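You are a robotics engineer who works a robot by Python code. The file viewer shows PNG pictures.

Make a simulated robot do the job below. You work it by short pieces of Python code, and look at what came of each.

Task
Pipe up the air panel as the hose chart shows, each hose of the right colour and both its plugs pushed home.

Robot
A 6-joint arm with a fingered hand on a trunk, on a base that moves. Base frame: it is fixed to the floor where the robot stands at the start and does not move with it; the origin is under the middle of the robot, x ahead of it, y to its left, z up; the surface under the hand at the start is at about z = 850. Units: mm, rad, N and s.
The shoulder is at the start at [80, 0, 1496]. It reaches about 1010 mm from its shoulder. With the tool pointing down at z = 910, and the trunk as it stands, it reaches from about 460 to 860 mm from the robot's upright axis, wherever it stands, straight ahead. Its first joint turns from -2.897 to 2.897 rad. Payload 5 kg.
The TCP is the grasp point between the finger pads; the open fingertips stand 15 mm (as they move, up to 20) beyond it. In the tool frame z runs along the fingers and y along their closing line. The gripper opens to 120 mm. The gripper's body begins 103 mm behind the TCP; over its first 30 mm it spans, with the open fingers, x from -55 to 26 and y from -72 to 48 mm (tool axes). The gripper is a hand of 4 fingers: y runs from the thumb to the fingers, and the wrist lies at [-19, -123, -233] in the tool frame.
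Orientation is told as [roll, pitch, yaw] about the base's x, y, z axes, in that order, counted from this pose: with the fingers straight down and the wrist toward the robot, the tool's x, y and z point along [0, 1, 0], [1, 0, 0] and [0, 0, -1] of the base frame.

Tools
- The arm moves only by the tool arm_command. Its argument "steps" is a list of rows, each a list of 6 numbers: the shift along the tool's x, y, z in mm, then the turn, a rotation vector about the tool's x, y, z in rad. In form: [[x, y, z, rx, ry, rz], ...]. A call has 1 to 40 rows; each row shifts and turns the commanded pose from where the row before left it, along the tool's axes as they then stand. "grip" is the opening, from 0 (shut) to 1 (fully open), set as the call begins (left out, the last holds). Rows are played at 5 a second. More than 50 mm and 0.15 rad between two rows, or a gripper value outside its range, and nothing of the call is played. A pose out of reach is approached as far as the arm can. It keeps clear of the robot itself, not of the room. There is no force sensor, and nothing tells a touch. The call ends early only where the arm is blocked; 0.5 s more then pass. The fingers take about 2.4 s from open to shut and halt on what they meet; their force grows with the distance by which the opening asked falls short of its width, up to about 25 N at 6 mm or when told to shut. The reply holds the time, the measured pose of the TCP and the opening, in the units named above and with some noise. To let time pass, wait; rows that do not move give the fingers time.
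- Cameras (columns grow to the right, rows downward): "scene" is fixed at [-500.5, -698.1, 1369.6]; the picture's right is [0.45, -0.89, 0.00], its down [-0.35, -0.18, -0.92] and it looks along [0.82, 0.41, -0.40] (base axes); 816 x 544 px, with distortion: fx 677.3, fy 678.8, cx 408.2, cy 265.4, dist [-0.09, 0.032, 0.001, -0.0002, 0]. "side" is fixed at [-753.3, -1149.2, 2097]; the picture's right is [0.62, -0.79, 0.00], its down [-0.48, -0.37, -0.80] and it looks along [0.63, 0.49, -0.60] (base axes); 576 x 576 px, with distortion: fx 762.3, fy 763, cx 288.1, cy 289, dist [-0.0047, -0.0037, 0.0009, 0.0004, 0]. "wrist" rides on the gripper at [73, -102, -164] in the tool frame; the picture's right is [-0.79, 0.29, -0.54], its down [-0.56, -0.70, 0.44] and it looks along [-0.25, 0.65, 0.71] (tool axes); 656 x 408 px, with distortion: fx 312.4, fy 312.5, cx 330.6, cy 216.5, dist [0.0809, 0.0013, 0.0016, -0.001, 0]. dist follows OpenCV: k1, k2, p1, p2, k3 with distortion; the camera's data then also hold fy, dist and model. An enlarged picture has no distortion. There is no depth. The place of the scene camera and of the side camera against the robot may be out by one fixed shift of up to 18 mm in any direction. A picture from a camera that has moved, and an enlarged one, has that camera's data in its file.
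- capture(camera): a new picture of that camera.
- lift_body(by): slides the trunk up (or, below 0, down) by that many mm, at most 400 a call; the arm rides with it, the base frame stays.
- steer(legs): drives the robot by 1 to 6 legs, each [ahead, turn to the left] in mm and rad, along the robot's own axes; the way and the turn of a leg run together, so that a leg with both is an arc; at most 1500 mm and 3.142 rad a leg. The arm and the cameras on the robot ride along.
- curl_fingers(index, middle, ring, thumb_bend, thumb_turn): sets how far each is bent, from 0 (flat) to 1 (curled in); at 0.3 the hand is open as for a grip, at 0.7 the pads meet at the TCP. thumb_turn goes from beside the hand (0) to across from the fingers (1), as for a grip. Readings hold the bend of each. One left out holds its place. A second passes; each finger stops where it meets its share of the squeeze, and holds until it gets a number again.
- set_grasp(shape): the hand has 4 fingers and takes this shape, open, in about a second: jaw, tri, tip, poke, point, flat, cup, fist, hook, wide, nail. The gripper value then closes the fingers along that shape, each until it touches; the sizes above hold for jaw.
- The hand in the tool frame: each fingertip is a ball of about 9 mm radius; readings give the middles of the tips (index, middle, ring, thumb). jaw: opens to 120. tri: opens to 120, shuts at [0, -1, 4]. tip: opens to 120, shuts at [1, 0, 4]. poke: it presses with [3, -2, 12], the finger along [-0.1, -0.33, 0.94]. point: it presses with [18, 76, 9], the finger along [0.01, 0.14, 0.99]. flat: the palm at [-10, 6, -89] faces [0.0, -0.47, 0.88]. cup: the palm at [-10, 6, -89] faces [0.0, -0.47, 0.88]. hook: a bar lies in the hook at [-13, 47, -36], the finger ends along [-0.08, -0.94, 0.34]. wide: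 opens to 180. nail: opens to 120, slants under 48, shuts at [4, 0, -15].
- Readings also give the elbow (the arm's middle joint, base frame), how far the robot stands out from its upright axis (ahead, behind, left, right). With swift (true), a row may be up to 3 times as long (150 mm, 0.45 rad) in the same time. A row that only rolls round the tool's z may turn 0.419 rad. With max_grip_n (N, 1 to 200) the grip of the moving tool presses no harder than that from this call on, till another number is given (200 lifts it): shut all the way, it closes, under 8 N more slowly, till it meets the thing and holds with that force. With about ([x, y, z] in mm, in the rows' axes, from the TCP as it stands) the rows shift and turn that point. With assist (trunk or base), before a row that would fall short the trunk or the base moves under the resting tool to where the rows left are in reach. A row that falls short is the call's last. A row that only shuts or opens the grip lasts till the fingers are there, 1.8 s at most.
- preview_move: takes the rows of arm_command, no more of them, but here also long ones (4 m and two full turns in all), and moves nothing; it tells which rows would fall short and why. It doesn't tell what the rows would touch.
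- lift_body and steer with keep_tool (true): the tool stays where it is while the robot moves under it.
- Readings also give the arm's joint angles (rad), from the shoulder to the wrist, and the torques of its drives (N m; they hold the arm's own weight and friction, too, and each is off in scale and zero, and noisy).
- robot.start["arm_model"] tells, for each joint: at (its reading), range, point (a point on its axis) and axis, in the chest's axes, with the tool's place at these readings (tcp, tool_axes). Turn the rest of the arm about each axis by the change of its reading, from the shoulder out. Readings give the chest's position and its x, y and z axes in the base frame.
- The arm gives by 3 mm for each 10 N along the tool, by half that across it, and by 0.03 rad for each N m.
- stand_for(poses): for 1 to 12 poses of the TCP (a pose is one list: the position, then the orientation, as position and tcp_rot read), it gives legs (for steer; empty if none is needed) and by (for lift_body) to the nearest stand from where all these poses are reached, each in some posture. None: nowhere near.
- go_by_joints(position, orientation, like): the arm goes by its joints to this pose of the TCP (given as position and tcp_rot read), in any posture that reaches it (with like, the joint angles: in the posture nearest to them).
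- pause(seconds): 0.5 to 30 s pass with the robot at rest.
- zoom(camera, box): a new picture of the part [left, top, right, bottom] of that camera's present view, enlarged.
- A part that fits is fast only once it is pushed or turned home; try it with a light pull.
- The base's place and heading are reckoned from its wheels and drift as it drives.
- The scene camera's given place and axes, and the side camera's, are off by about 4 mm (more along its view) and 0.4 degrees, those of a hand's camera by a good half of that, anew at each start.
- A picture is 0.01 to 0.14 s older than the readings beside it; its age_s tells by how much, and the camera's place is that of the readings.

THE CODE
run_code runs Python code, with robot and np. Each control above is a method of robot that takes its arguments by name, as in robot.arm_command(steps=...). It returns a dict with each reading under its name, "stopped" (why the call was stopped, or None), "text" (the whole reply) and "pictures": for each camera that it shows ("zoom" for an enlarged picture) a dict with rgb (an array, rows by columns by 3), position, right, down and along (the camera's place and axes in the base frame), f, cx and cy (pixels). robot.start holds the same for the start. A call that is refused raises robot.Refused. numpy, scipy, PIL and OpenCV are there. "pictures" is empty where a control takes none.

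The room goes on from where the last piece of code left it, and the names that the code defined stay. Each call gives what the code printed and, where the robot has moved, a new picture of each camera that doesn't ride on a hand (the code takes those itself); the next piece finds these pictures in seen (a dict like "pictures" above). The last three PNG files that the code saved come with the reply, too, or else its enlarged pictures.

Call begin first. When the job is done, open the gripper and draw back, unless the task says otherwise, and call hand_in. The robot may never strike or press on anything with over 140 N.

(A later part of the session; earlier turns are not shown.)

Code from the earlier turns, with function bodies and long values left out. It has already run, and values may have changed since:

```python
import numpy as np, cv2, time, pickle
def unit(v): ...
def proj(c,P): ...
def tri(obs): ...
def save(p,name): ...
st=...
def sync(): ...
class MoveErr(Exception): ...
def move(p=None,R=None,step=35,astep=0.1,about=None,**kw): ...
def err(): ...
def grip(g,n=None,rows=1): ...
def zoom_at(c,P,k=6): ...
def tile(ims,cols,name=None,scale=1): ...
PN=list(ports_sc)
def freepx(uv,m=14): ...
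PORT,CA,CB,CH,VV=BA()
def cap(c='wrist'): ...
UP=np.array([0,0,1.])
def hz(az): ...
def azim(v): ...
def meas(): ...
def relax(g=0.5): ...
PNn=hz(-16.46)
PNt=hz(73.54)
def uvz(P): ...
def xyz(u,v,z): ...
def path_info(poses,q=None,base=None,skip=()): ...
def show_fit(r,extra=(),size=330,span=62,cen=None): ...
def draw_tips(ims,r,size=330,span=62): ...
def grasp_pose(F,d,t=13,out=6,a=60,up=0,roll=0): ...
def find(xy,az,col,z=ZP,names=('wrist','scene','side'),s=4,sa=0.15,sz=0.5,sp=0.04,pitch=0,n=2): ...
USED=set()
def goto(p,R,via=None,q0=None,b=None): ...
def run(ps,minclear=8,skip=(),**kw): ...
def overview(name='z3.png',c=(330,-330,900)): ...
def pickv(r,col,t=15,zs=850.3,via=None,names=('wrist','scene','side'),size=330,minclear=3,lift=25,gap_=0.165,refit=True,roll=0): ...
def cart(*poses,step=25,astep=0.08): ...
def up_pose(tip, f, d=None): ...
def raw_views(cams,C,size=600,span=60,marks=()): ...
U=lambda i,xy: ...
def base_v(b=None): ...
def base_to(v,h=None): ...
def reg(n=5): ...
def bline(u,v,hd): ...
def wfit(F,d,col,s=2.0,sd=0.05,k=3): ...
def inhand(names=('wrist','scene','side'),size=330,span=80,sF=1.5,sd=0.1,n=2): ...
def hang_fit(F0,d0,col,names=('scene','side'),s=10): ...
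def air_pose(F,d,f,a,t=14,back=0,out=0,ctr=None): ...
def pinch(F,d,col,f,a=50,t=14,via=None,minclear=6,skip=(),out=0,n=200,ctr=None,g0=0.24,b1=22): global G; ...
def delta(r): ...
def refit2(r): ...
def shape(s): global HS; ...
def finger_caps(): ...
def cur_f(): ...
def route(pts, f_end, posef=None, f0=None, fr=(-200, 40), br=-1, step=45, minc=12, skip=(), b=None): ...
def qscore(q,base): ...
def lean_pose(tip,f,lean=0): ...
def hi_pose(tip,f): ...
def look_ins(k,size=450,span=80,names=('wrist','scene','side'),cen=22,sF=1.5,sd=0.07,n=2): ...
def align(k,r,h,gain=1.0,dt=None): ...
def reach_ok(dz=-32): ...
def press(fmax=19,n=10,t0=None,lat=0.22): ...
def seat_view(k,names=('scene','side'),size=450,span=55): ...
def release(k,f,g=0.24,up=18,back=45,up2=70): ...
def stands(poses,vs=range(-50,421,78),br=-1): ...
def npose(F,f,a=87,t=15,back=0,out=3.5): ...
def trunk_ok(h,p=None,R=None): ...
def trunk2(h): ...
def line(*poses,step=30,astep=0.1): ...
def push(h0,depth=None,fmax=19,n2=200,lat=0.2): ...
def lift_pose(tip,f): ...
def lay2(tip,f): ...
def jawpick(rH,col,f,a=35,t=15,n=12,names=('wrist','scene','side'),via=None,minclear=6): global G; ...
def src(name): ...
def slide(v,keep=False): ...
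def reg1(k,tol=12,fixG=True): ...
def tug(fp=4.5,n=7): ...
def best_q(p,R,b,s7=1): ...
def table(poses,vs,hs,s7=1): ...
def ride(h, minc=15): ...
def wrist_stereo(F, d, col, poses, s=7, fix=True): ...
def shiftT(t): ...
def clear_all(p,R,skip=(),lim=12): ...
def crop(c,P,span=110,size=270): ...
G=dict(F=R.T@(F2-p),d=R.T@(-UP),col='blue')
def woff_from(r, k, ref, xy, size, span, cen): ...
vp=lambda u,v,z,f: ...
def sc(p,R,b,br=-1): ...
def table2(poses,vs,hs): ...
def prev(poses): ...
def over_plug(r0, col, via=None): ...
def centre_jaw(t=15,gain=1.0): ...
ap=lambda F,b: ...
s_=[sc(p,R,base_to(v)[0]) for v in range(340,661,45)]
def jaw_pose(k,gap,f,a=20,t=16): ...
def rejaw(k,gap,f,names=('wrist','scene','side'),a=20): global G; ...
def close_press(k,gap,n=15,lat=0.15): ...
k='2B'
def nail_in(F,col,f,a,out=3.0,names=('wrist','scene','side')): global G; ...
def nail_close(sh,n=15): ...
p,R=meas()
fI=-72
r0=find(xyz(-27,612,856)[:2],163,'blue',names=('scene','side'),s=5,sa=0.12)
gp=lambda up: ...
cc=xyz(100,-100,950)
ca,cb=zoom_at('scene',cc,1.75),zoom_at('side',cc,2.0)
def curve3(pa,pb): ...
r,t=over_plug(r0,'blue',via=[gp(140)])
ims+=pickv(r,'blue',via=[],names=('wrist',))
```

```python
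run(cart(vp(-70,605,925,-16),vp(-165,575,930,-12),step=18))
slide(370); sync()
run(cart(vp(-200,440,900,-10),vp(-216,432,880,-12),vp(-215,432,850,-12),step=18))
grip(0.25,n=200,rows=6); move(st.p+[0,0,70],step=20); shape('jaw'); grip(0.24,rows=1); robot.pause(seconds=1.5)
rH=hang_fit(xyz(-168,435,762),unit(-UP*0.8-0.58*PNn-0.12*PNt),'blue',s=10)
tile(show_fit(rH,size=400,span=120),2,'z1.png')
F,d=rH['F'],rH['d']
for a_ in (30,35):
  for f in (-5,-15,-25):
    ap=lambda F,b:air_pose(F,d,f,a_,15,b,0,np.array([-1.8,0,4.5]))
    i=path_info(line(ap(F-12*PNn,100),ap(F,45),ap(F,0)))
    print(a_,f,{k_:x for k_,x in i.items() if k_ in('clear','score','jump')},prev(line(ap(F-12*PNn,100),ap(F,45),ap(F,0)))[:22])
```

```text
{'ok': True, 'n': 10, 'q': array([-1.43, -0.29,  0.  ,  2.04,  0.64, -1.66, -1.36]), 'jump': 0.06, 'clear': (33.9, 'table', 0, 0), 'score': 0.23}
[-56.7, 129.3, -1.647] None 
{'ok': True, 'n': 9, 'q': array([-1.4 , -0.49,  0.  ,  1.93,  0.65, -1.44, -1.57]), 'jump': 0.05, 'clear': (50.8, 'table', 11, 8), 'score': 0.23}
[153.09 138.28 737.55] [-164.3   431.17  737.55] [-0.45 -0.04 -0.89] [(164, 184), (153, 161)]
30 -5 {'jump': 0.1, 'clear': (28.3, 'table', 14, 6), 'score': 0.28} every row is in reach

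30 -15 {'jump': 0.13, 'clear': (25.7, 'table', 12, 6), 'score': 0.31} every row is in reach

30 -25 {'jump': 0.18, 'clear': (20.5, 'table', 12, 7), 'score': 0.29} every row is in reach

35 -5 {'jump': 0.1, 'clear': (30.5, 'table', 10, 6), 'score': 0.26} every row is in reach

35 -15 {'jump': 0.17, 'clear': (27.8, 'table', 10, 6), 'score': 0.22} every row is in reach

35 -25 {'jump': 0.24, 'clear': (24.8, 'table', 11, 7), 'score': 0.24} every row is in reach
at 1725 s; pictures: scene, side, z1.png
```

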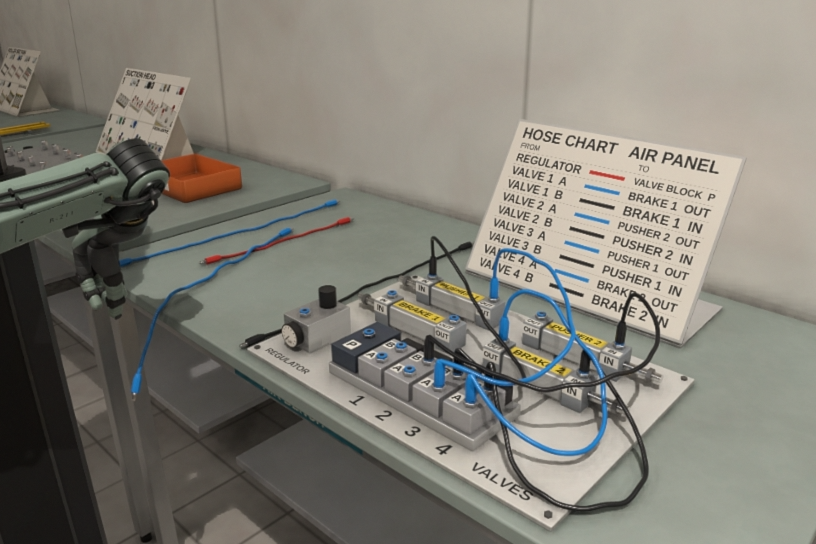

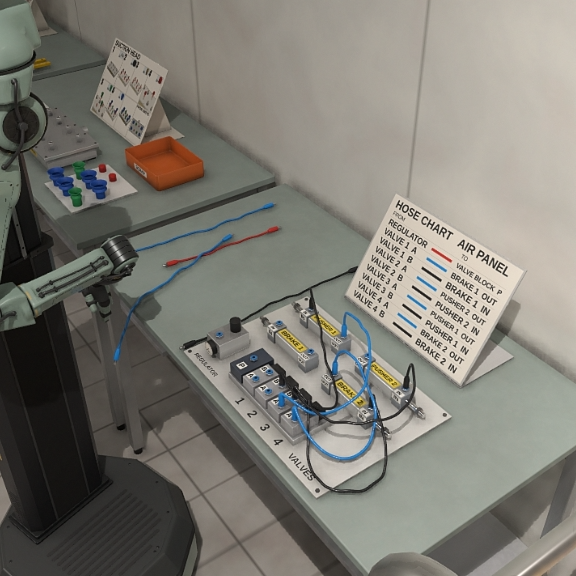

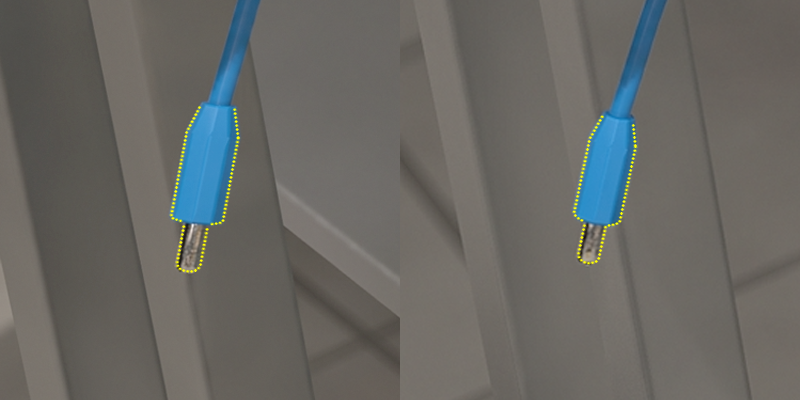

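```python
code='''
def jaw_in(rH,col,f,a=32,t=15,names=('wrist','scene','side')):
    global G
    d=rH['d']; F=rH['F'].copy(); ap=lambda F,b:air_pose(F,d,f,a,t,b,0,np.array([-1.8,0,4.5]))
    run(goto(*ap(F,45),via=[ap(F-12*PNn,95)]),6); sync(); r=wfit(F,d,col,s=4); print('shift',r['F']-F,r['q'])
    if r['q'][0][0]<0.5*r['q'][0][1] or np.linalg.norm(r['F']-F)>9: tile(show_fit(r,size=400,span=100),1,'z1.png'); raise MoveErr('refit doubtful')
    e=(r['F']-12*r['d'])-(F-12*d); a_=unit(F-r['cams'][0]['position']); e=e-a_*e[2]/a_[2]; print('drift',-e); shiftT(-e)
    move(*ap(F,22),step=12); relax(0.6); move(*ap(F,0),step=8)
    p,R=meas(); G=dict(F=R.T@(F-p),d=R.T@d,col=col); return jaw_look(names)
def jaw_look(names=('wrist','scene','side'),t=15):
    inhand(names,sd=0.05,sF=2,n=3); print('centre',G['F']-t*unit(G['d']))
    return draw_tips(show_fit(G['r'],size=450,span=90),G['r'],450,90)
def jaw_close(sh,n=12):
    sh=np.array(sh,float); move(st.p+st.R@sh,step=4); G['F']=G['F']-sh
    grip(0,n=5,rows=10); grip(0,n=n,rows=4); print(st.r['gripper_width'],st.r['fingertips'])
    return inhand()
'''
open('libZZ5.py','w').write(code); exec(code)
tile(jaw_in(rH,'blue',-5,32),3,'z1.png')
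```

```text
{'ok': True, 'n': 5, 'q': array([-1.54, -0.43,  0.  ,  1.83,  0.57, -1.33, -1.69]), 'jump': 0.1, 'clear': (34.9, 'table', 10, 4), 'score': 0.32}
shift [0.6  0.97 0.52] [(104, 123)]
drift [-0.73 -1.29 -0.  ]
G [ 7.03  3.6  20.33] a 32.0 yaw -1.4 [(78, 144), (121, 142), (99, 116)] w 29.1
centre [-0.91  3.96  7.61]
at 1729 s; pictures: scene, side, z1.png
```

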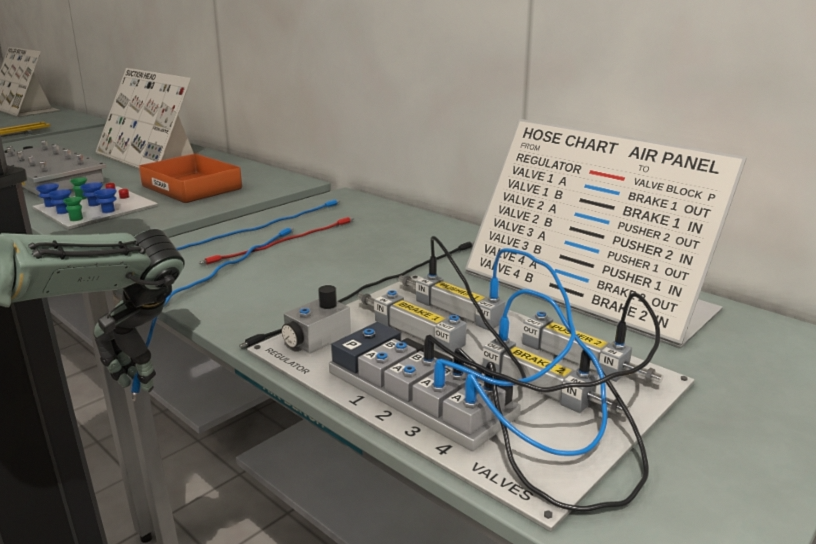

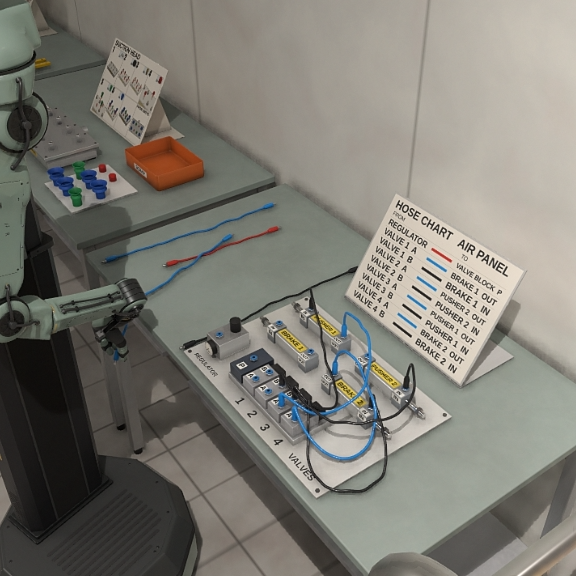

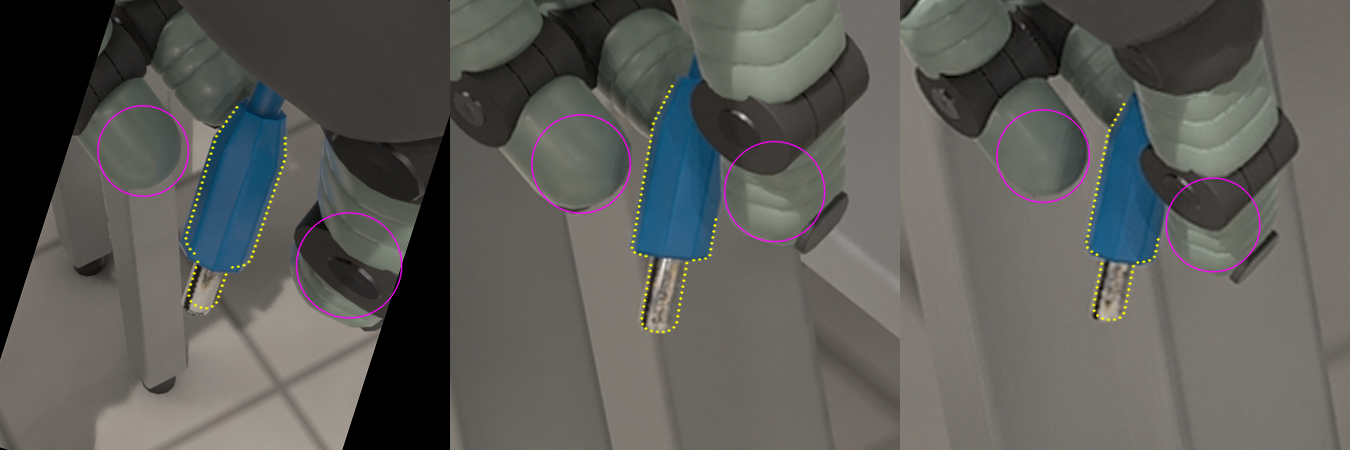

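```python
ims=jaw_close([1.0,3.0,2.8])
ft=np.array(st.r['fingertips']); assert ft[0,1]-ft[3,1]>18 and ft[1,1]-ft[3,1]>18
run(line((st.p+[0,0,90]-8*PNn,st.R),(st.p+[0,0,165],st.R)))
trunk2(1556); sync()
p,R=lean_pose(xyz(60,430,1000),-40,-25); s_=[sc(p,R,base_to(v)[0]) for v in range(370,681,45)]; print(s_); assert min(s_)>0.05
run(cart((st.p+60*PNn+[0,0,40],st.R),(p,R)))
slide(670,keep=True); sync()
run(route([xyz(120,430,1100),xyz(150,420,1200),xyz(150,390,1340)],-100,hi_pose))
r=wfit(st.p+st.R@G['F'],st.R@unit(G['d']),'blue',sd=0.1); p,R=meas(); print(R.T@(r['F']-p),R.T@r['d'],r['q'],st.r['fingertips']); tile(ims+show_fit(r,size=330,span=90),4,'z1.png')
```

```text
3.1 [[8.1, 10.5, 4.8], [-14.1, 9.2, 5.6], [-35.7, 4.3, -0.1], [0.2, -12.6, 3.4]]
G [ 1.87  1.24 18.53] a 20.6 yaw -3.5 [(25, 59), (52, 82), (41, 56)] w 3.1
{'ok': True, 'n': 7, 'q': array([-1.53, -0.46,  0.  ,  2.19,  0.55, -1.61, -1.52]), 'jump': 0.08, 'clear': (33.3, 'table', 10, 0), 'score': 0.31}
trunk 1556 (0.34, 321.1)
[0.28, 0.22, 0.16, 0.12, 0.09, 0.06, 0.05]
Traceback (most recent call last):
  File "code298", line 5, in <module>
    p,R=lean_pose(xyz(60,430,1000),-40,-25); s_=[sc(p,R,base_to(v)[0]) for v in range(370,681,45)]; print(s_); assert min(s_)>0.05
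                                                                                                                      ^^^^^^^^^^^^
AssertionError
at 1737 s; pictures: scene, side, 3314_zoom.png, 3315_zoom.png, 3316_zoom.png
```

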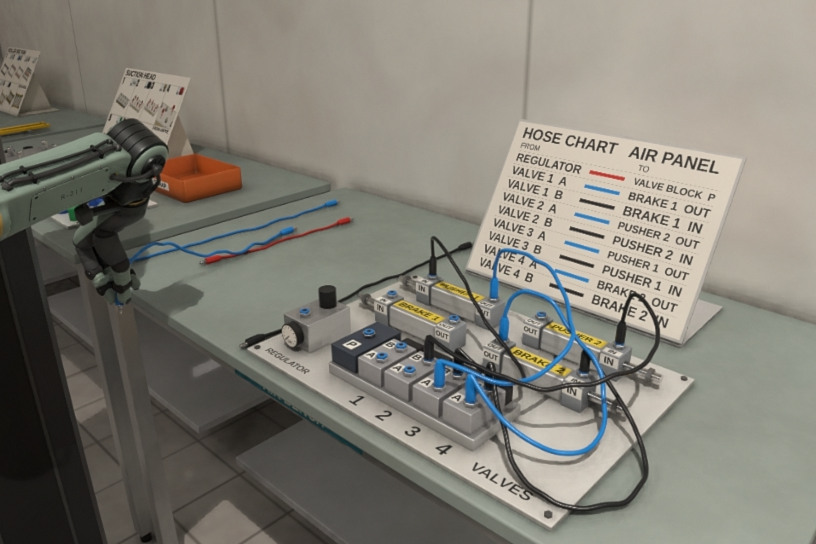

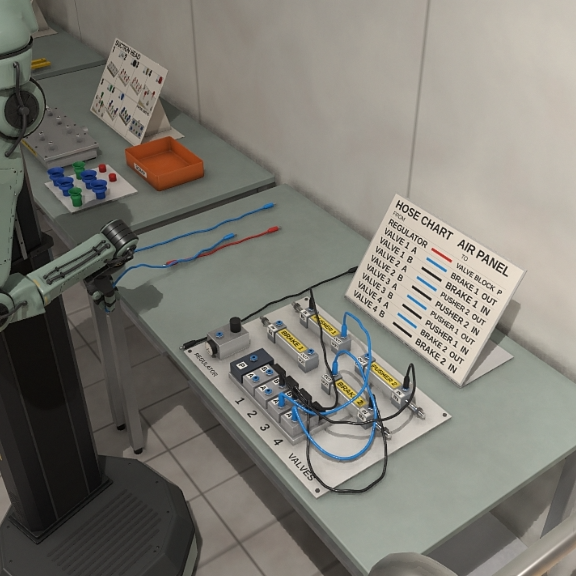

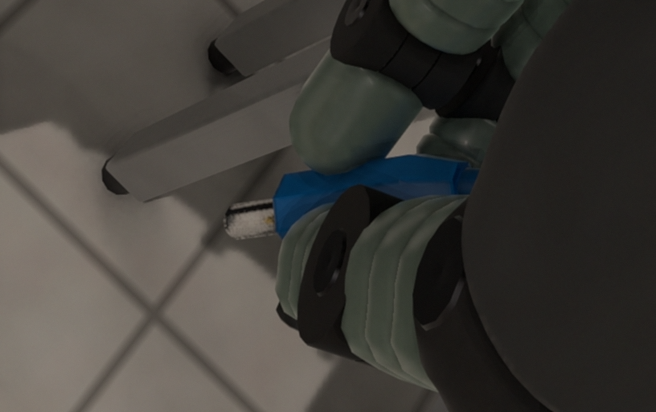

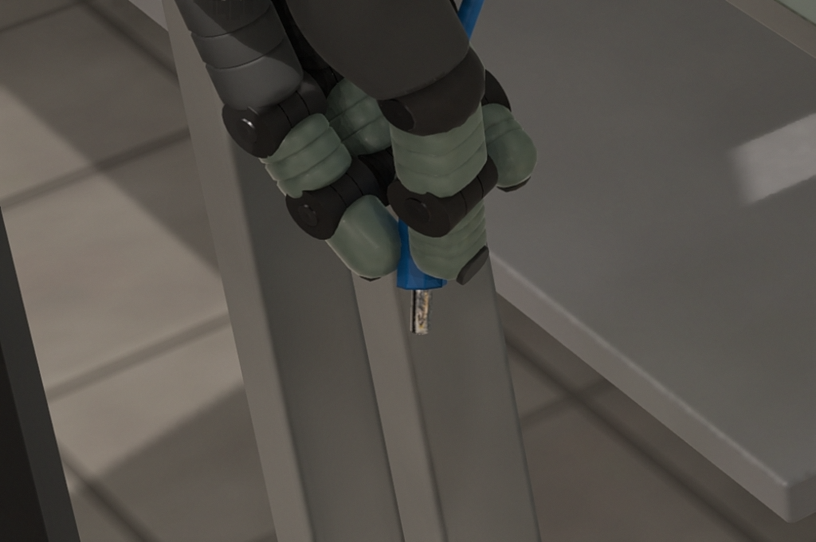

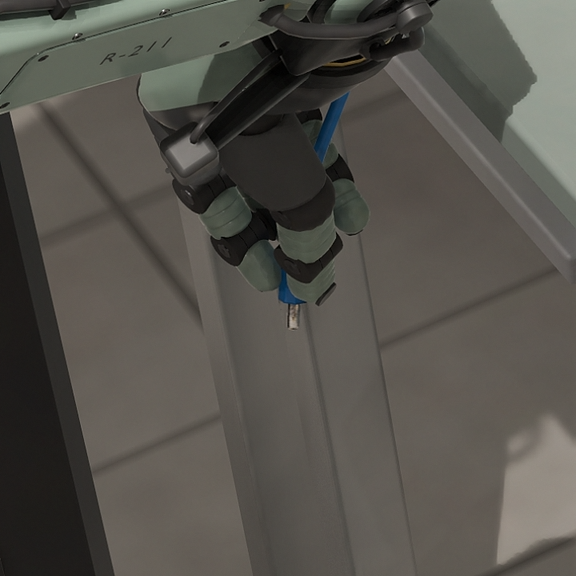

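```python
code='''
def hang_up(vb=650,v=400,col=None):
    v0=base_v(); best=max((min(sc(*lean_pose(xyz(u,v,1000),f,ln),base_to(x)[0]) for x in np.linspace(v0,vb,7)),u,f,ln) for u in (40,80) for f in (-35,-48) for ln in (-32,-22,-12,-2))
    print(best); assert best[0]>0.05
    run(cart((st.p+60*PNn+[0,0,40],st.R),lean_pose(xyz(best[1],v,1000),best[2],best[3])))
    slide(vb,keep=True); sync()
    run(route([xyz(125,v,1100),xyz(150,v-10,1200),xyz(150,v-35,1340)],-100,hi_pose))
    r=wfit(st.p+st.R@G['F'],st.R@unit(G['d']),G['col'],sd=0.1); p,R=meas(); print(R.T@(r['F']-p),R.T@r['d'],r['q'],st.r['fingertips']); return show_fit(r,size=330,span=90)
'''
open('libZZ6.py','w').write(code); exec(code)
tile(hang_up(660,420),1,'z1.png')
```

```text
(0.26, 80, -48, -2)
{'ok': True, 'n': 13, 'q': array([-1.44, -0.17,  0.  ,  2.17,  0.36, -1.31, -0.95]), 'jump': 0.07, 'clear': (75.6, 'table', 10, 0), 'score': 0.24}
[-38.2, 425.9, -1.653] None 
route f [-50, -60, -70, -80, -90, -100, -100, -100, -100, -100, -100] min 0.23
{'ok': True, 'n': 25, 'q': array([-1.22,  0.55,  0.  ,  2.21, -0.46, -1.75, -0.84]), 'jump': 0.09, 'clear': (178.4, 'table', 0, 0), 'score': 0.23}
[ 4.66  1.16 18.92] [ 0.42 -0.14  0.9 ] [(60, 64)] [[8.1, 10.5, 4.8], [-15.4, 9.1, 4.7], [-35.7, 4.3, -0.1], [-0.8, -11.4, 3.5]]
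at 1754 s; pictures: scene, side, z1.png
```

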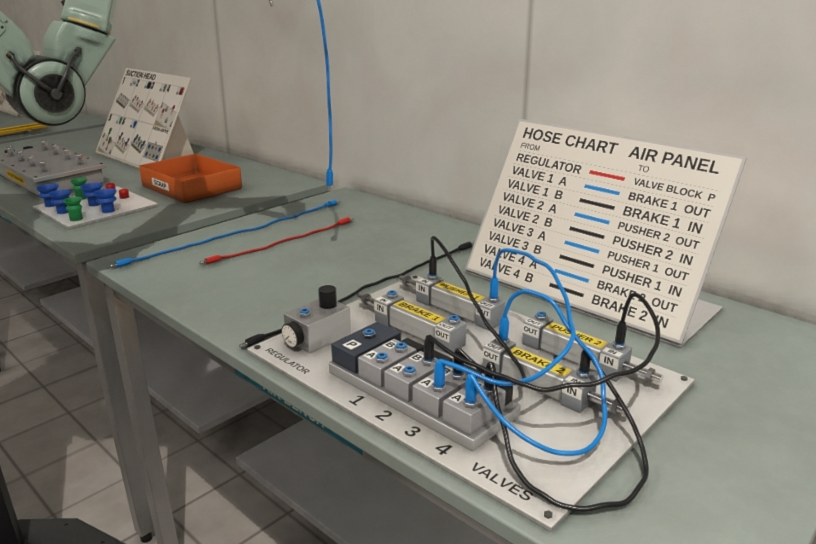

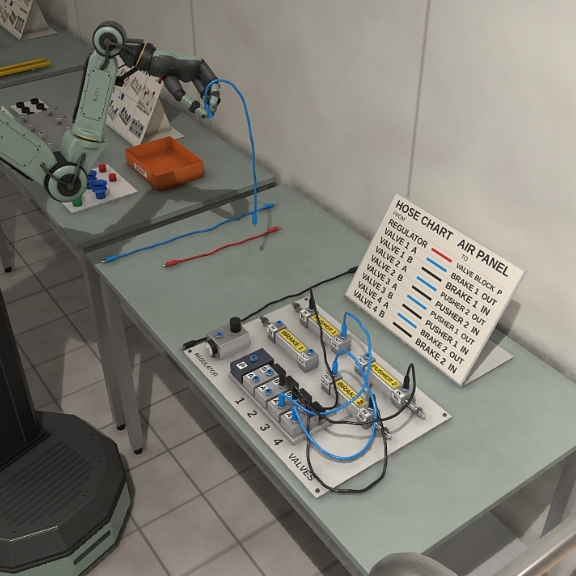

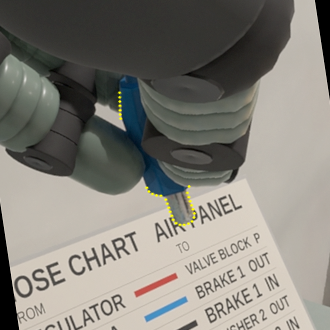

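```python
G['F']=np.array([4.3,0.8,19.0]); G['d']=unit(np.array([0.4,-0.1,0.9])); k='P2OUT'
run(route([xyz(30,270,1340),xyz(-80,150,1340),xyz(-128,75,1335)],-160,hi_pose))
robot.pause(seconds=2.0)
run(route([xyz(-122,75,1110)],-160,hi_pose))
run(route([xyz(-30,60,1055),xyz(70,35,1045)],-160,hi_pose))
table2([up_pose(PORT[k]+[0,0,h],-155) for h in (-20,100)],range(220,441,50),range(1496,1557,30))
slide(310,keep=True); sync()
run(route([xyz(170,-20,1040)],-155,hi_pose))
w=cap(); print([(kk,proj(w,PORT[kk]).round(),bool(freepx(proj(w,PORT[kk]),20))) for kk in PN if kk not in USED])
reg1('P2OUT',tol=26,fixG=False); reg(5)
overview(c=xyz(100,-40,950))
```

```text
route f [-100, -110, -120, -120, -130, -130, -140, -140, -140, -150, -160] min 0.20
{'ok': True, 'n': 22, 'q': array([-0.63,  0.56,  0.  ,  2.08, -0.86, -1.71, -0.64]), 'jump': 0.08, 'clear': (299.2, 'chart', 4, 0), 'score': 0.2}
route f [-160, -160, -160, -160, -160, -160] min 0.25
{'ok': True, 'n': 10, 'q': array([-0.5 ,  0.25,  0.  ,  1.93, -0.55, -1.41, -0.2 ]), 'jump': 0.05, 'clear': (230.6, 'box1', 0, 9), 'score': 0.3}
route f [-160, -160, -160, -160, -160, -160, -160] min 0.25
{'ok': True, 'n': 12, 'q': array([-0.64,  0.6 ,  0.  ,  1.2 , -0.6 , -1.17,  0.18]), 'jump': 0.08, 'clear': (137.5, '2B', 0, 10), 'score': 0.56}
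        1496   1526   1556
220     0.32   0.44   0.50
270     0.38   0.52   0.58
320     0.46   0.60   0.49
370     0.58   0.44   0.25
420     0.32   0.08  -9.00
[-63.6, 74.1, -1.664] None 
route f [-165, -155, -155, -155] min 0.25
{'ok': True, 'n': 6, 'q': array([-1.13,  0.26,  0.  ,  1.73, -0.76, -1.56,  0.36]), 'jump': 0.06, 'clear': (125.8, 'B2OUT', 0, 5), 'score': 0.28}
[('REG', array([-1238.,  2160.]), False), ('P', array([ 58., 622.]), False), ('1A', array([174., 566.]), False), ('1B', array([168., 506.]), False), ('2A', array([229., 500.]), False), ('B1IN', array([-300.,  503.]), False), ('B1OUT', array([127., 336.]), True), ('P2OUT', array([202., 207.]), True)]
reg1 shift [13.    7.68  0.  ]
reg [ 361.77 -378.73 1073.8 ] [ 0.09  0.06 17.88 -1.71 -0.97 -0.01] 0.01
T [22.07  7.81  0.  ] 81.1
at 1780 s; pictures: scene, side, z3.png
```

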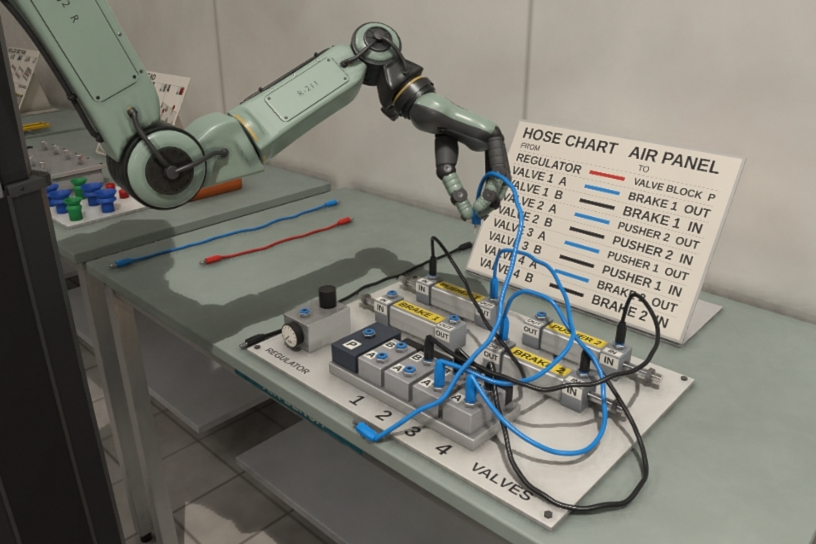

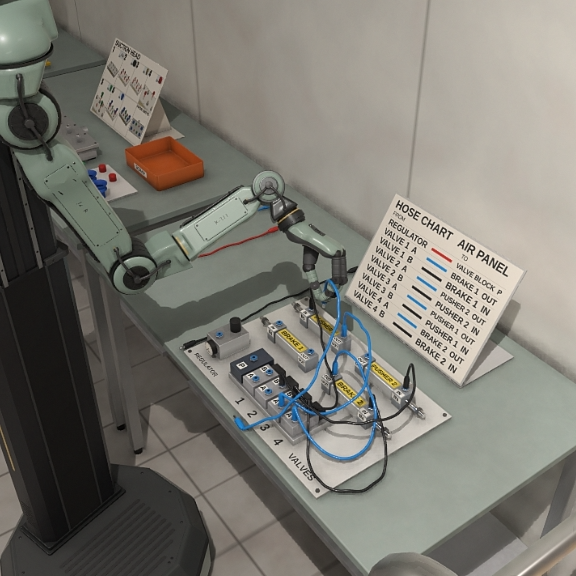

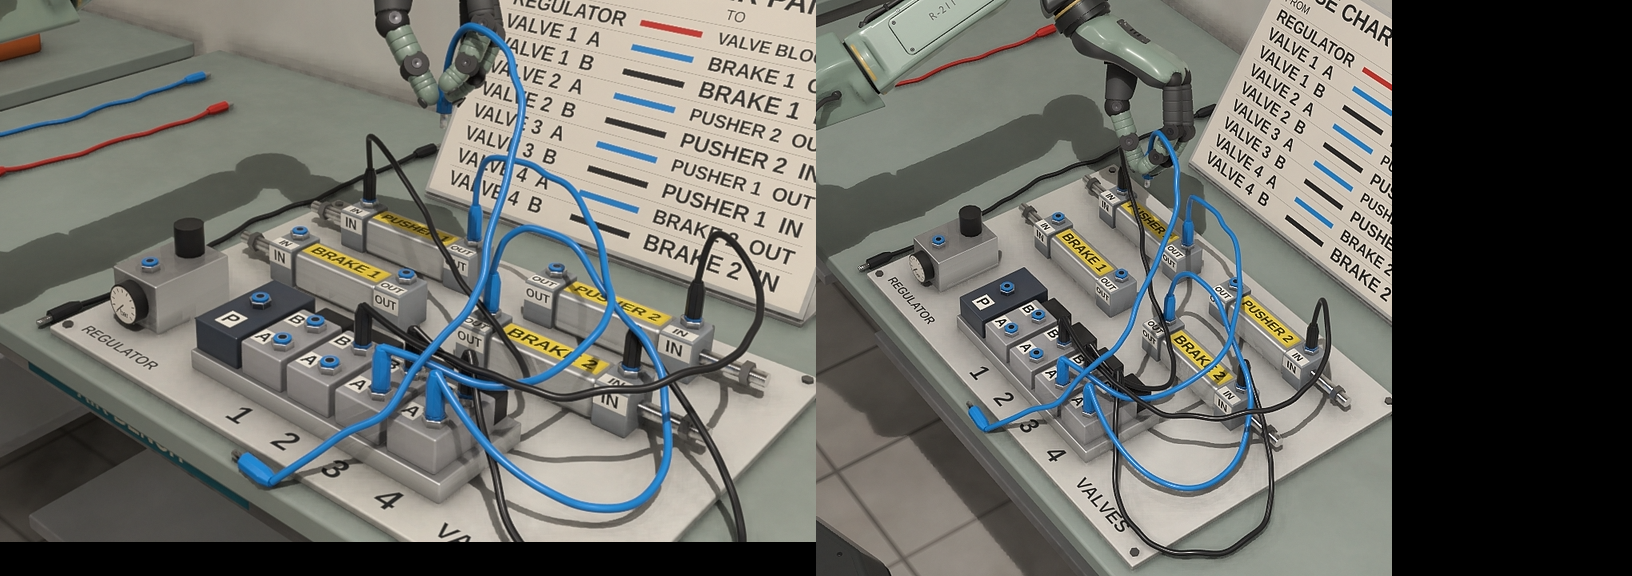

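```python
ims=inhand(sF=1.5)
run(cart(up_pose(xyz(230,-65,1022),-160),up_pose(xyz(288,-80,1015),-160),up_pose(xyz(290,-80,965),-160),up_pose(xyz(268,-82,945),-160),step=15),5,skip=(k,))
reg1(k,tol=8,fixG=False); st.woff=np.zeros(3)
r,ims=look_ins(k,cen=32,span=100,sF=2,n=3); tile(ims,3,'z1.png')
overview(c=xyz(100,-40,950))
```

```text
G [ 4.22  0.99 18.37] a 22.2 yaw -7.7 [(56, 57), (80, 84), (47, 54)] w 0.3
{'ok': True, 'n': 17, 'q': array([-1.03,  0.51,  0.  ,  1.08, -0.79, -1.21,  0.71]), 'jump': 0.06, 'clear': (58.3, 'P1OUT', 3, 16), 'score': 0.44}
reg1 shift [-0.87 -1.08  0.  ]
woff [-0.03  0.    0.01] True tip-port [ 6.43 -3.23 38.12] d [-0.01 -0.02 -1.  ] [(57, 60), (62, 79), (28, 36)] G [ 4.5   1.04 18.35] a 21.1 yaw -7.1 w 0.3
at 1784 s; pictures: scene, side, z1.png, z3.png
```

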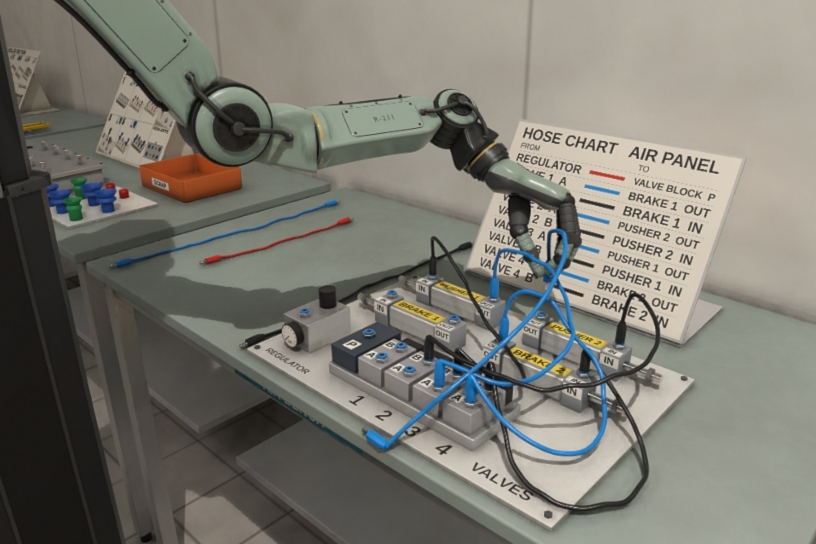

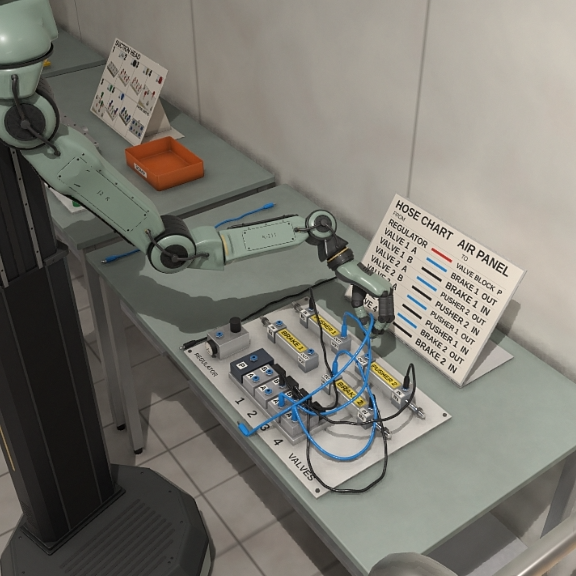

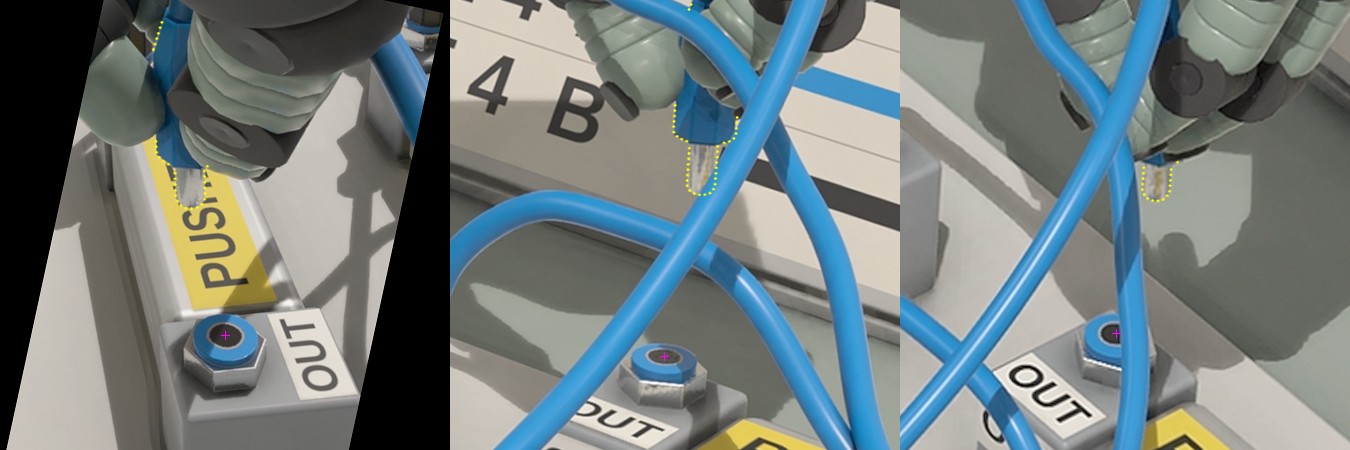

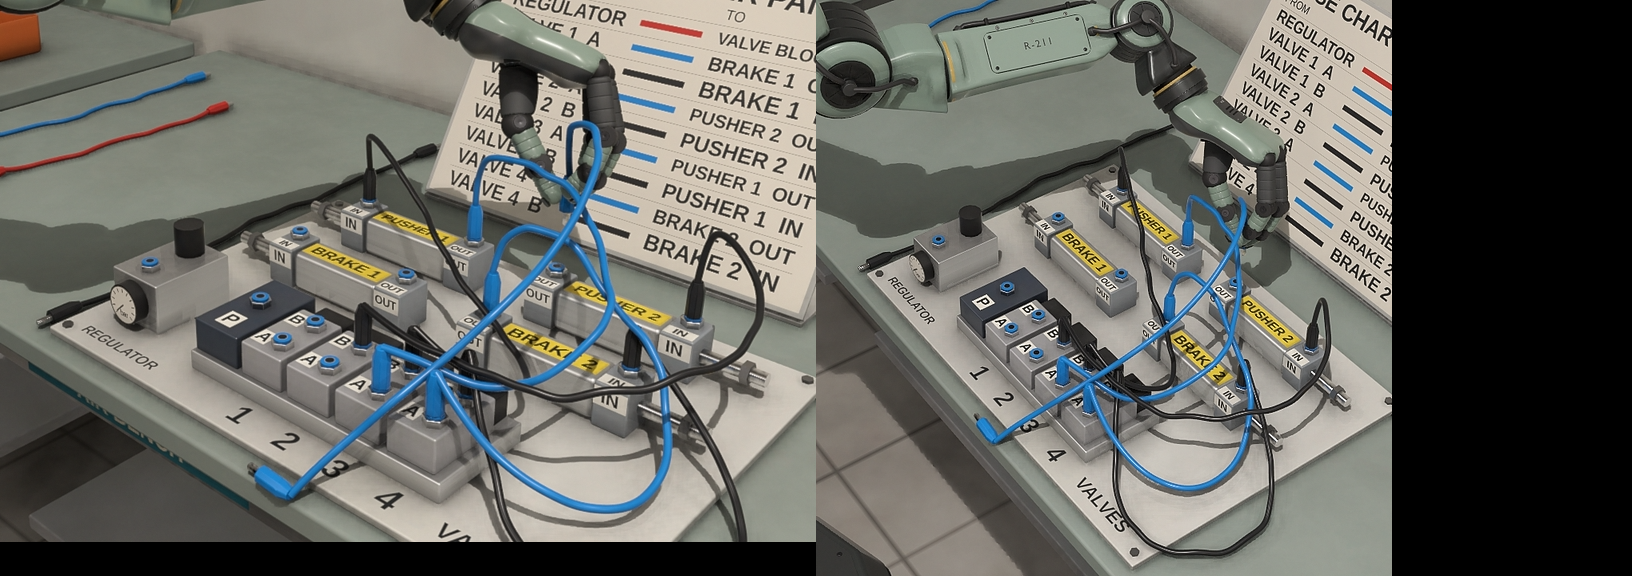

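```python
align(k,r,14,gain=0.8); relax(0.6)
r,ims=look_ins(k,cen=20,span=70,sF=1.2,sd=0.05)
assert np.linalg.norm((r['tip']-PORT[k])[:2])<4
align(k,r,4.5,gain=0.9); relax(0.6)
r,ims2=look_ins(k,cen=16,span=60,sF=0.8,sd=0.03); print(st.r['fingertips'],reach_ok())
tile(ims+ims2,3,'z1.png')
```

```text
woff [ 0.75  0.1  -0.49] True tip-port [-0.46  1.02 14.1 ] d [-0.01 -0.   -1.  ] [(55, 60), (64, 83), (12, 27)] G [ 4.31  1.06 16.77] a 21.0 yaw -7.3 w 0.3
woff [ 0.39  0.2  -0.42] True tip-port [ 0.46 -0.94  4.69] d [ 0.01 -0.01 -1.  ] [(63, 65), (84, 85), (18, 28)] G [ 3.87  0.72 17.95] a 21.3 yaw -6.5 w 0.3
[[8.1, 11.1, 4.9], [-15.4, 9.1, 4.7], [-35.7, 4.3, -0.1], [-0.8, -11.4, 3.5]] True
at 1788 s; pictures: scene, side, z1.png
```

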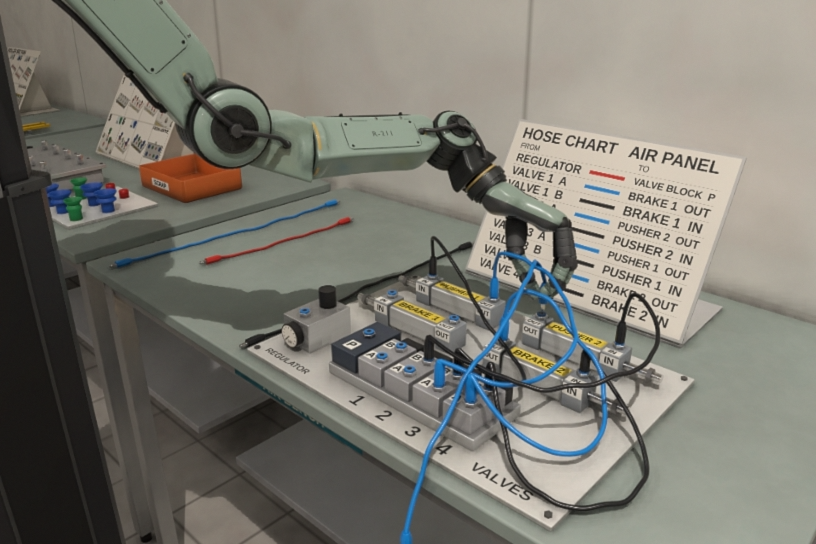

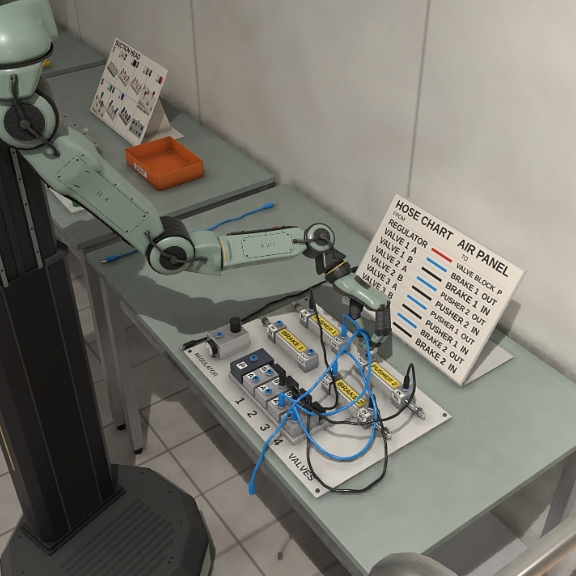

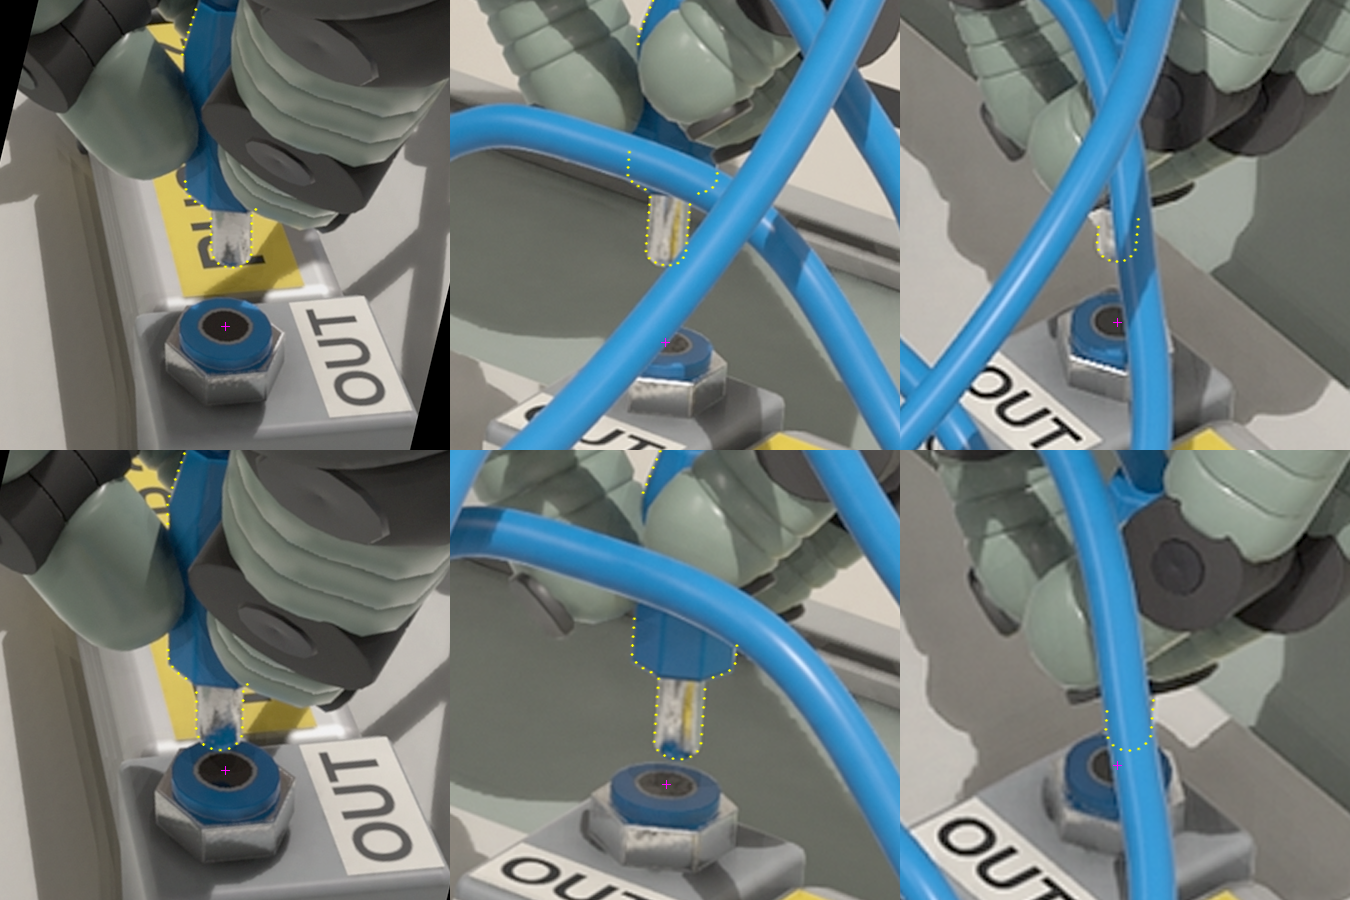

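```python
for n in ['push','press','seat_view','tug','release','rejaw','close_press','look_ins','align']:
    src(n)
print(k, st.p, USED)
```

```text
P2OUT [ 416.95 -470.99  943.65] {'2B', 'P1OUT', 'P1IN', 'B2OUT', 'P2IN', '4B', 'B2IN', '3B', '4A', '3A'}
at 1788 s; pictures: none, as the robot has not moved
```

```python
for n in ['push','press','seat_view','tug','release','rejaw','close_press','look_ins','align']:
    print(src(n))
```

```text
('libM.py', "def push(h0,depth=None,fmax=19,n2=200,lat=0.2):\n    pt=G['F']-14*unit(G['d']); zt=lambda:(meas()[0]+meas()[1]@pt)[2]\n    z0=zt(); move(st.p+[0,0,-1.0]); t0=tau(); log=[]; ok=False; firm=False; f=np.zeros(3); dep=-h0\n    for i in range(26):\n        kw={}\n        if not firm and dep>4.5 and n2: kw=dict(grip=0,max_grip_n=n2); firm=True\n        l=f[:2]*max(0,1-1.5/max(np.linalg.norm(f[:2]),1e-6))*lat*(dep>1)\n        move(st.p+[l[0],l[1],-2.0 if f[2]<12 else -1.3],tol=14,**kw); f=force(t0,pt); dep=z0-zt()-h0\n        log.append('%.1f:%.0f(%.0f,%.0f)'%(dep,f[2],f[0],f[1]))\n        if dep<3.5 and f[2]>8: print('caught at the mouth'); break\n        if depth is not None and dep>=depth: ok=True; break\n        if f[2]>fmax or np.linalg.norm(err()[:3])>8.4: ok=dep>12.5; break\n        if dep>19: print('went too far'); break\n    print(' '.join(log),'w',st.r['gripper_width']); st.t0=t0; return ok\n")
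('libW.py', "def press(fmax=19,n=10,t0=None,lat=0.22):\n    t0=st.t0 if t0 is None else t0; pt=G['F']-14*unit(G['d']); zt=lambda:(meas()[0]+meas()[1]@pt)[2]; z0=zt(); f=force(t0,pt); log=[]\n    for i in range(n):\n        l=f[:2]*max(0,1-1.5/max(np.linalg.norm(f[:2]),1e-6))*lat\n        move(st.p+[l[0],l[1],-1.3],tol=14); f=force(t0,pt); log.append((round(float(z0-zt()),1),round(float(f[2]),1),round(float(f[0]),1),round(float(f[1]),1)))\n        if f[2]>fmax or np.linalg.norm(err()[:3])>8.6: break\n    print(log)")
('libW.py', "def seat_view(k,names=('scene','side'),size=450,span=55):\n    cams=views(PORT[k]+[0,0,14],names); r=dict(F=PORT[k]+[0,0,0.5],d=-UP,cams=cams,caps=())\n    return show_fit(r,[PORT[k]+[0,0,31.5]],size=size,span=span,cen=PORT[k]+[0,0,14])\n")
('libZ5.py', "def tug(fp=4.5,n=7):\n    pt=G['F']-14*unit(G['d']); zt=lambda:(meas()[0]+meas()[1]@pt)[2]; z0=zt(); log=[]\n    move(st.p+[0,0,max(err()[2]*0.7,0)],tol=14)\n    for i in range(n):\n        move(st.p+[0,0,1.2],tol=14); f=force(st.t0,pt); log.append('%.1f:%.1f'%(zt()-z0,f[2]))\n        if f[2]<-fp: break\n    print('tug',' '.join(log))\n")
('libX.py', 'def release(k,f,g=0.24,up=18,back=45,up2=70):\n    e=err()[:3]; move(st.p+e*0.8,tol=14); grip(g,n=200,rows=5); relax(0.7)\n    move(st.p+[0,0,up]-hz(f)*5,step=9); move(st.p+[0,0,25]-hz(f)*back,step=18); move(st.p+[0,0,up2],step=25); USED.add(k)\n')
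('libZZ2.py', "def rejaw(k,gap,f,names=('wrist','scene','side'),a=20):\n    global G\n    e=err()[:3]; move(st.p+e*0.9,tol=14); grip(0.22,n=200,rows=6); relax(0.7)\n    move(*jaw_pose(k,gap,f,a),step=4,astep=0.06,about=np.array([0,0,4.5])); relax(0.6)\n    p,R=meas(); G['F']=R.T@(PORT[k]+[0,0,gap]-p); G['d']=R.T@(-UP)\n    ims=inhand(names,sd=0.04,sF=1.5,size=450); print('centre',G['F']-16*unit(G['d'])); return ims\n")
('libZZ3.py', "def close_press(k,gap,n=15,lat=0.15):\n    move(st.p+[0,0,-0.8]); st.t0=tau(); p,R=meas(); G['F']=R.T@(PORT[k]+[0,0,gap]-p); G['d']=R.T@(-UP); pt=G['F']-14*G['d']\n    grip(0,n=5,rows=10); grip(0,n=n,rows=4); f=force(st.t0,pt); print(f,st.r['fingertips'])\n    for i in range(3):\n        if np.linalg.norm(f[:2])<1.2: break\n        move(st.p+np.r_[np.clip(f[:2]*0.7,-2,2),0]); f=force(st.t0,pt); print(f)\n    press(lat=lat,n=14); print(err(),st.r['fingertips'])\n")
('libV.py', "def look_ins(k,size=450,span=80,names=('wrist','scene','side'),cen=22,sF=1.5,sd=0.07,n=2):\n    p,R=meas(); F=p+R@G['F']; d=R@unit(G['d']); cams=views(PORT[k]+[0,0,cen-4],names); caps=finger_caps()\n    if names[0]=='wrist':\n        c=cams[0]; u=proj(c,PORT[k]); D=np.linalg.norm(PORT[k]-c['position']); o=port_detect(c,u,4*c['f']/D)\n        if o is not None:\n            e=PORT[k]-c['position']; rr=ray(c,o[0]); st.woff=e-(e@rr)*rr\n        elif getattr(st,'wk',None)!=k: st.woff=np.zeros(3)\n        st.wk=k; c['position']=c['position']+st.woff; print('woff',st.woff,o is not None,end=' ')\n    rs=[fit_plug(cams,F,d,G['col'],np.eye(3)*sF,frame_of(d)[:,:2]*sd,caps,seed=j) for j in range(n)]; r=max(rs,key=lambda r:sum(a-0.5*(b-a) for a,b in r['q']))\n    G['F']=R.T@(r['F']-p); G['d']=R.T@r['d']; G['r']=r; d=G['d']\n    print('tip-port',r['tip']-PORT[k],'d',r['d'],r['q'],'G',G['F'],'a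 %.1f yaw %.1f'%(np.degrees(np.arctan2(d[0],d[2])),np.degrees(np.arcsin(d[1]))),'w',st.r['gripper_width'])\n    return r,show_fit(r,[PORT[k]],size=size,span=span,cen=PORT[k]+[0,0,cen])")
('libV.py', "def align(k,r,h,gain=1.0,dt=None):\n    dt=-UP if dt is None else dt; w=rv(np.cross(r['d'],dt)*gain); R=w@st.R; p=PORT[k]+[0,0,h]+w@(st.p-r['tip'])\n    move(p,R,step=9,astep=0.05,about=G['F']+14.1*unit(G['d']))")
at 1788 s; pictures: none, as the robot has not moved
```

```python
move(st.p+[-0.35,0.75,0]); ok=push(4.7,n2=15,lat=0.15); print(ok,err())
save(tile(seat_view(k)),'a.png') if False else None
print(src('save')); print(src('tile'))
```

```text
-1.4:-1(-0,-1) 0.4:-0(-0,-0) 2.3:0(-0,1) 4.7:1(-1,0) 4.2:3(0,0) 6.2:3(-0,1) 7.7:4(-0,-1) 8.0:6(0,1) 9.8:9(-1,1) 10.1:11(-1,1) 12.2:10(-1,1) 15.5:9(-0,0) 15.7:11(-1,-1) 15.3:16(-2,1) w 0.6
True [ 1.48  0.52  8.65 -1.94 -1.73  0.39]
('lib0.py', "def save(p,name):\n    a=p['rgb'] if isinstance(p,dict) else p\n    Image.fromarray(np.asarray(a).astype(np.uint8)).save(name)")
('lib2.py', "def tile(ims,cols,name=None,scale=1):\n    ims=[np.asarray(i['rgb'] if isinstance(i,dict) else i) for i in ims]\n    if scale!=1: ims=[cv2.resize(i,None,fx=scale,fy=scale,interpolation=cv2.INTER_AREA if scale<1 else cv2.INTER_CUBIC) for i in ims]\n    h=max(i.shape[0] for i in ims); w=max(i.shape[1] for i in ims); rows=(len(ims)+cols-1)//cols\n    o=np.zeros((rows*h,cols*w,3),np.uint8)\n    for k,i in enumerate(ims): o[(k//cols)*h:(k//cols)*h+i.shape[0],(k%cols)*w:(k%cols)*w+i.shape[1]]=i\n    if name: save(o,name)\n    return o\n")
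at 1799 s; pictures: scene, side
```

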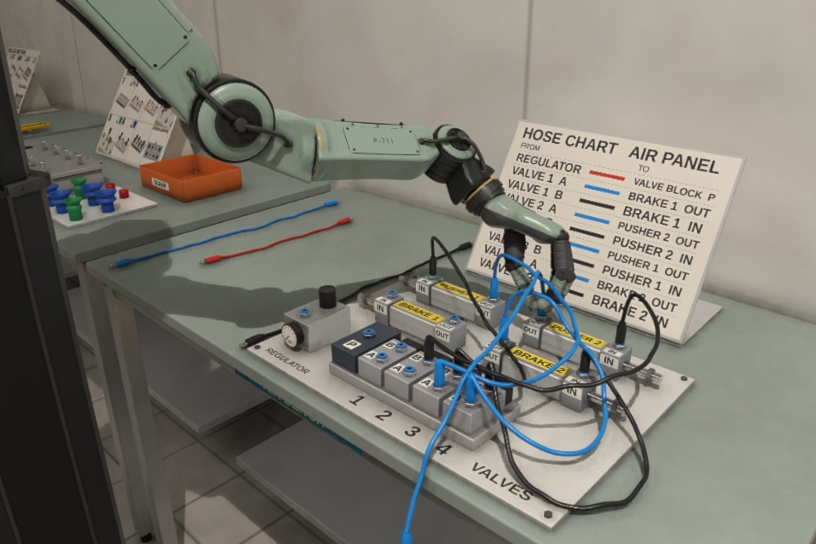

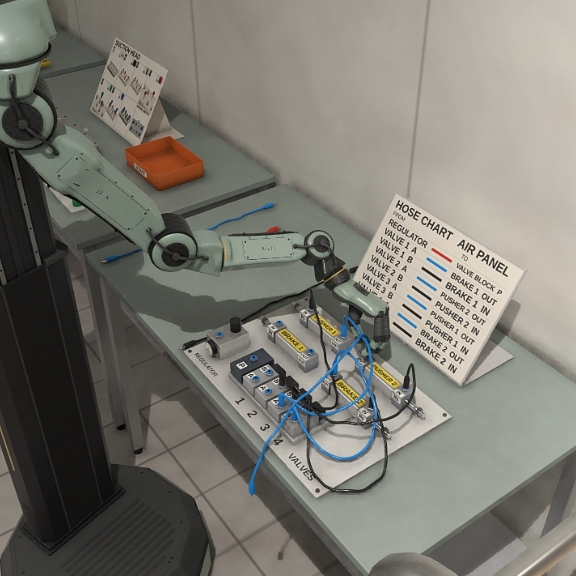

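```python
ims=seat_view(k); tug(); ims+=seat_view(k); tile(ims,4,'a.png')
```

```text
tug 0.9:5.3 1.0:3.4 1.2:2.7 1.3:0.9 1.4:-2.5 1.6:-3.8 1.4:-7.4
at 1802 s; pictures: scene, side, a.png
```

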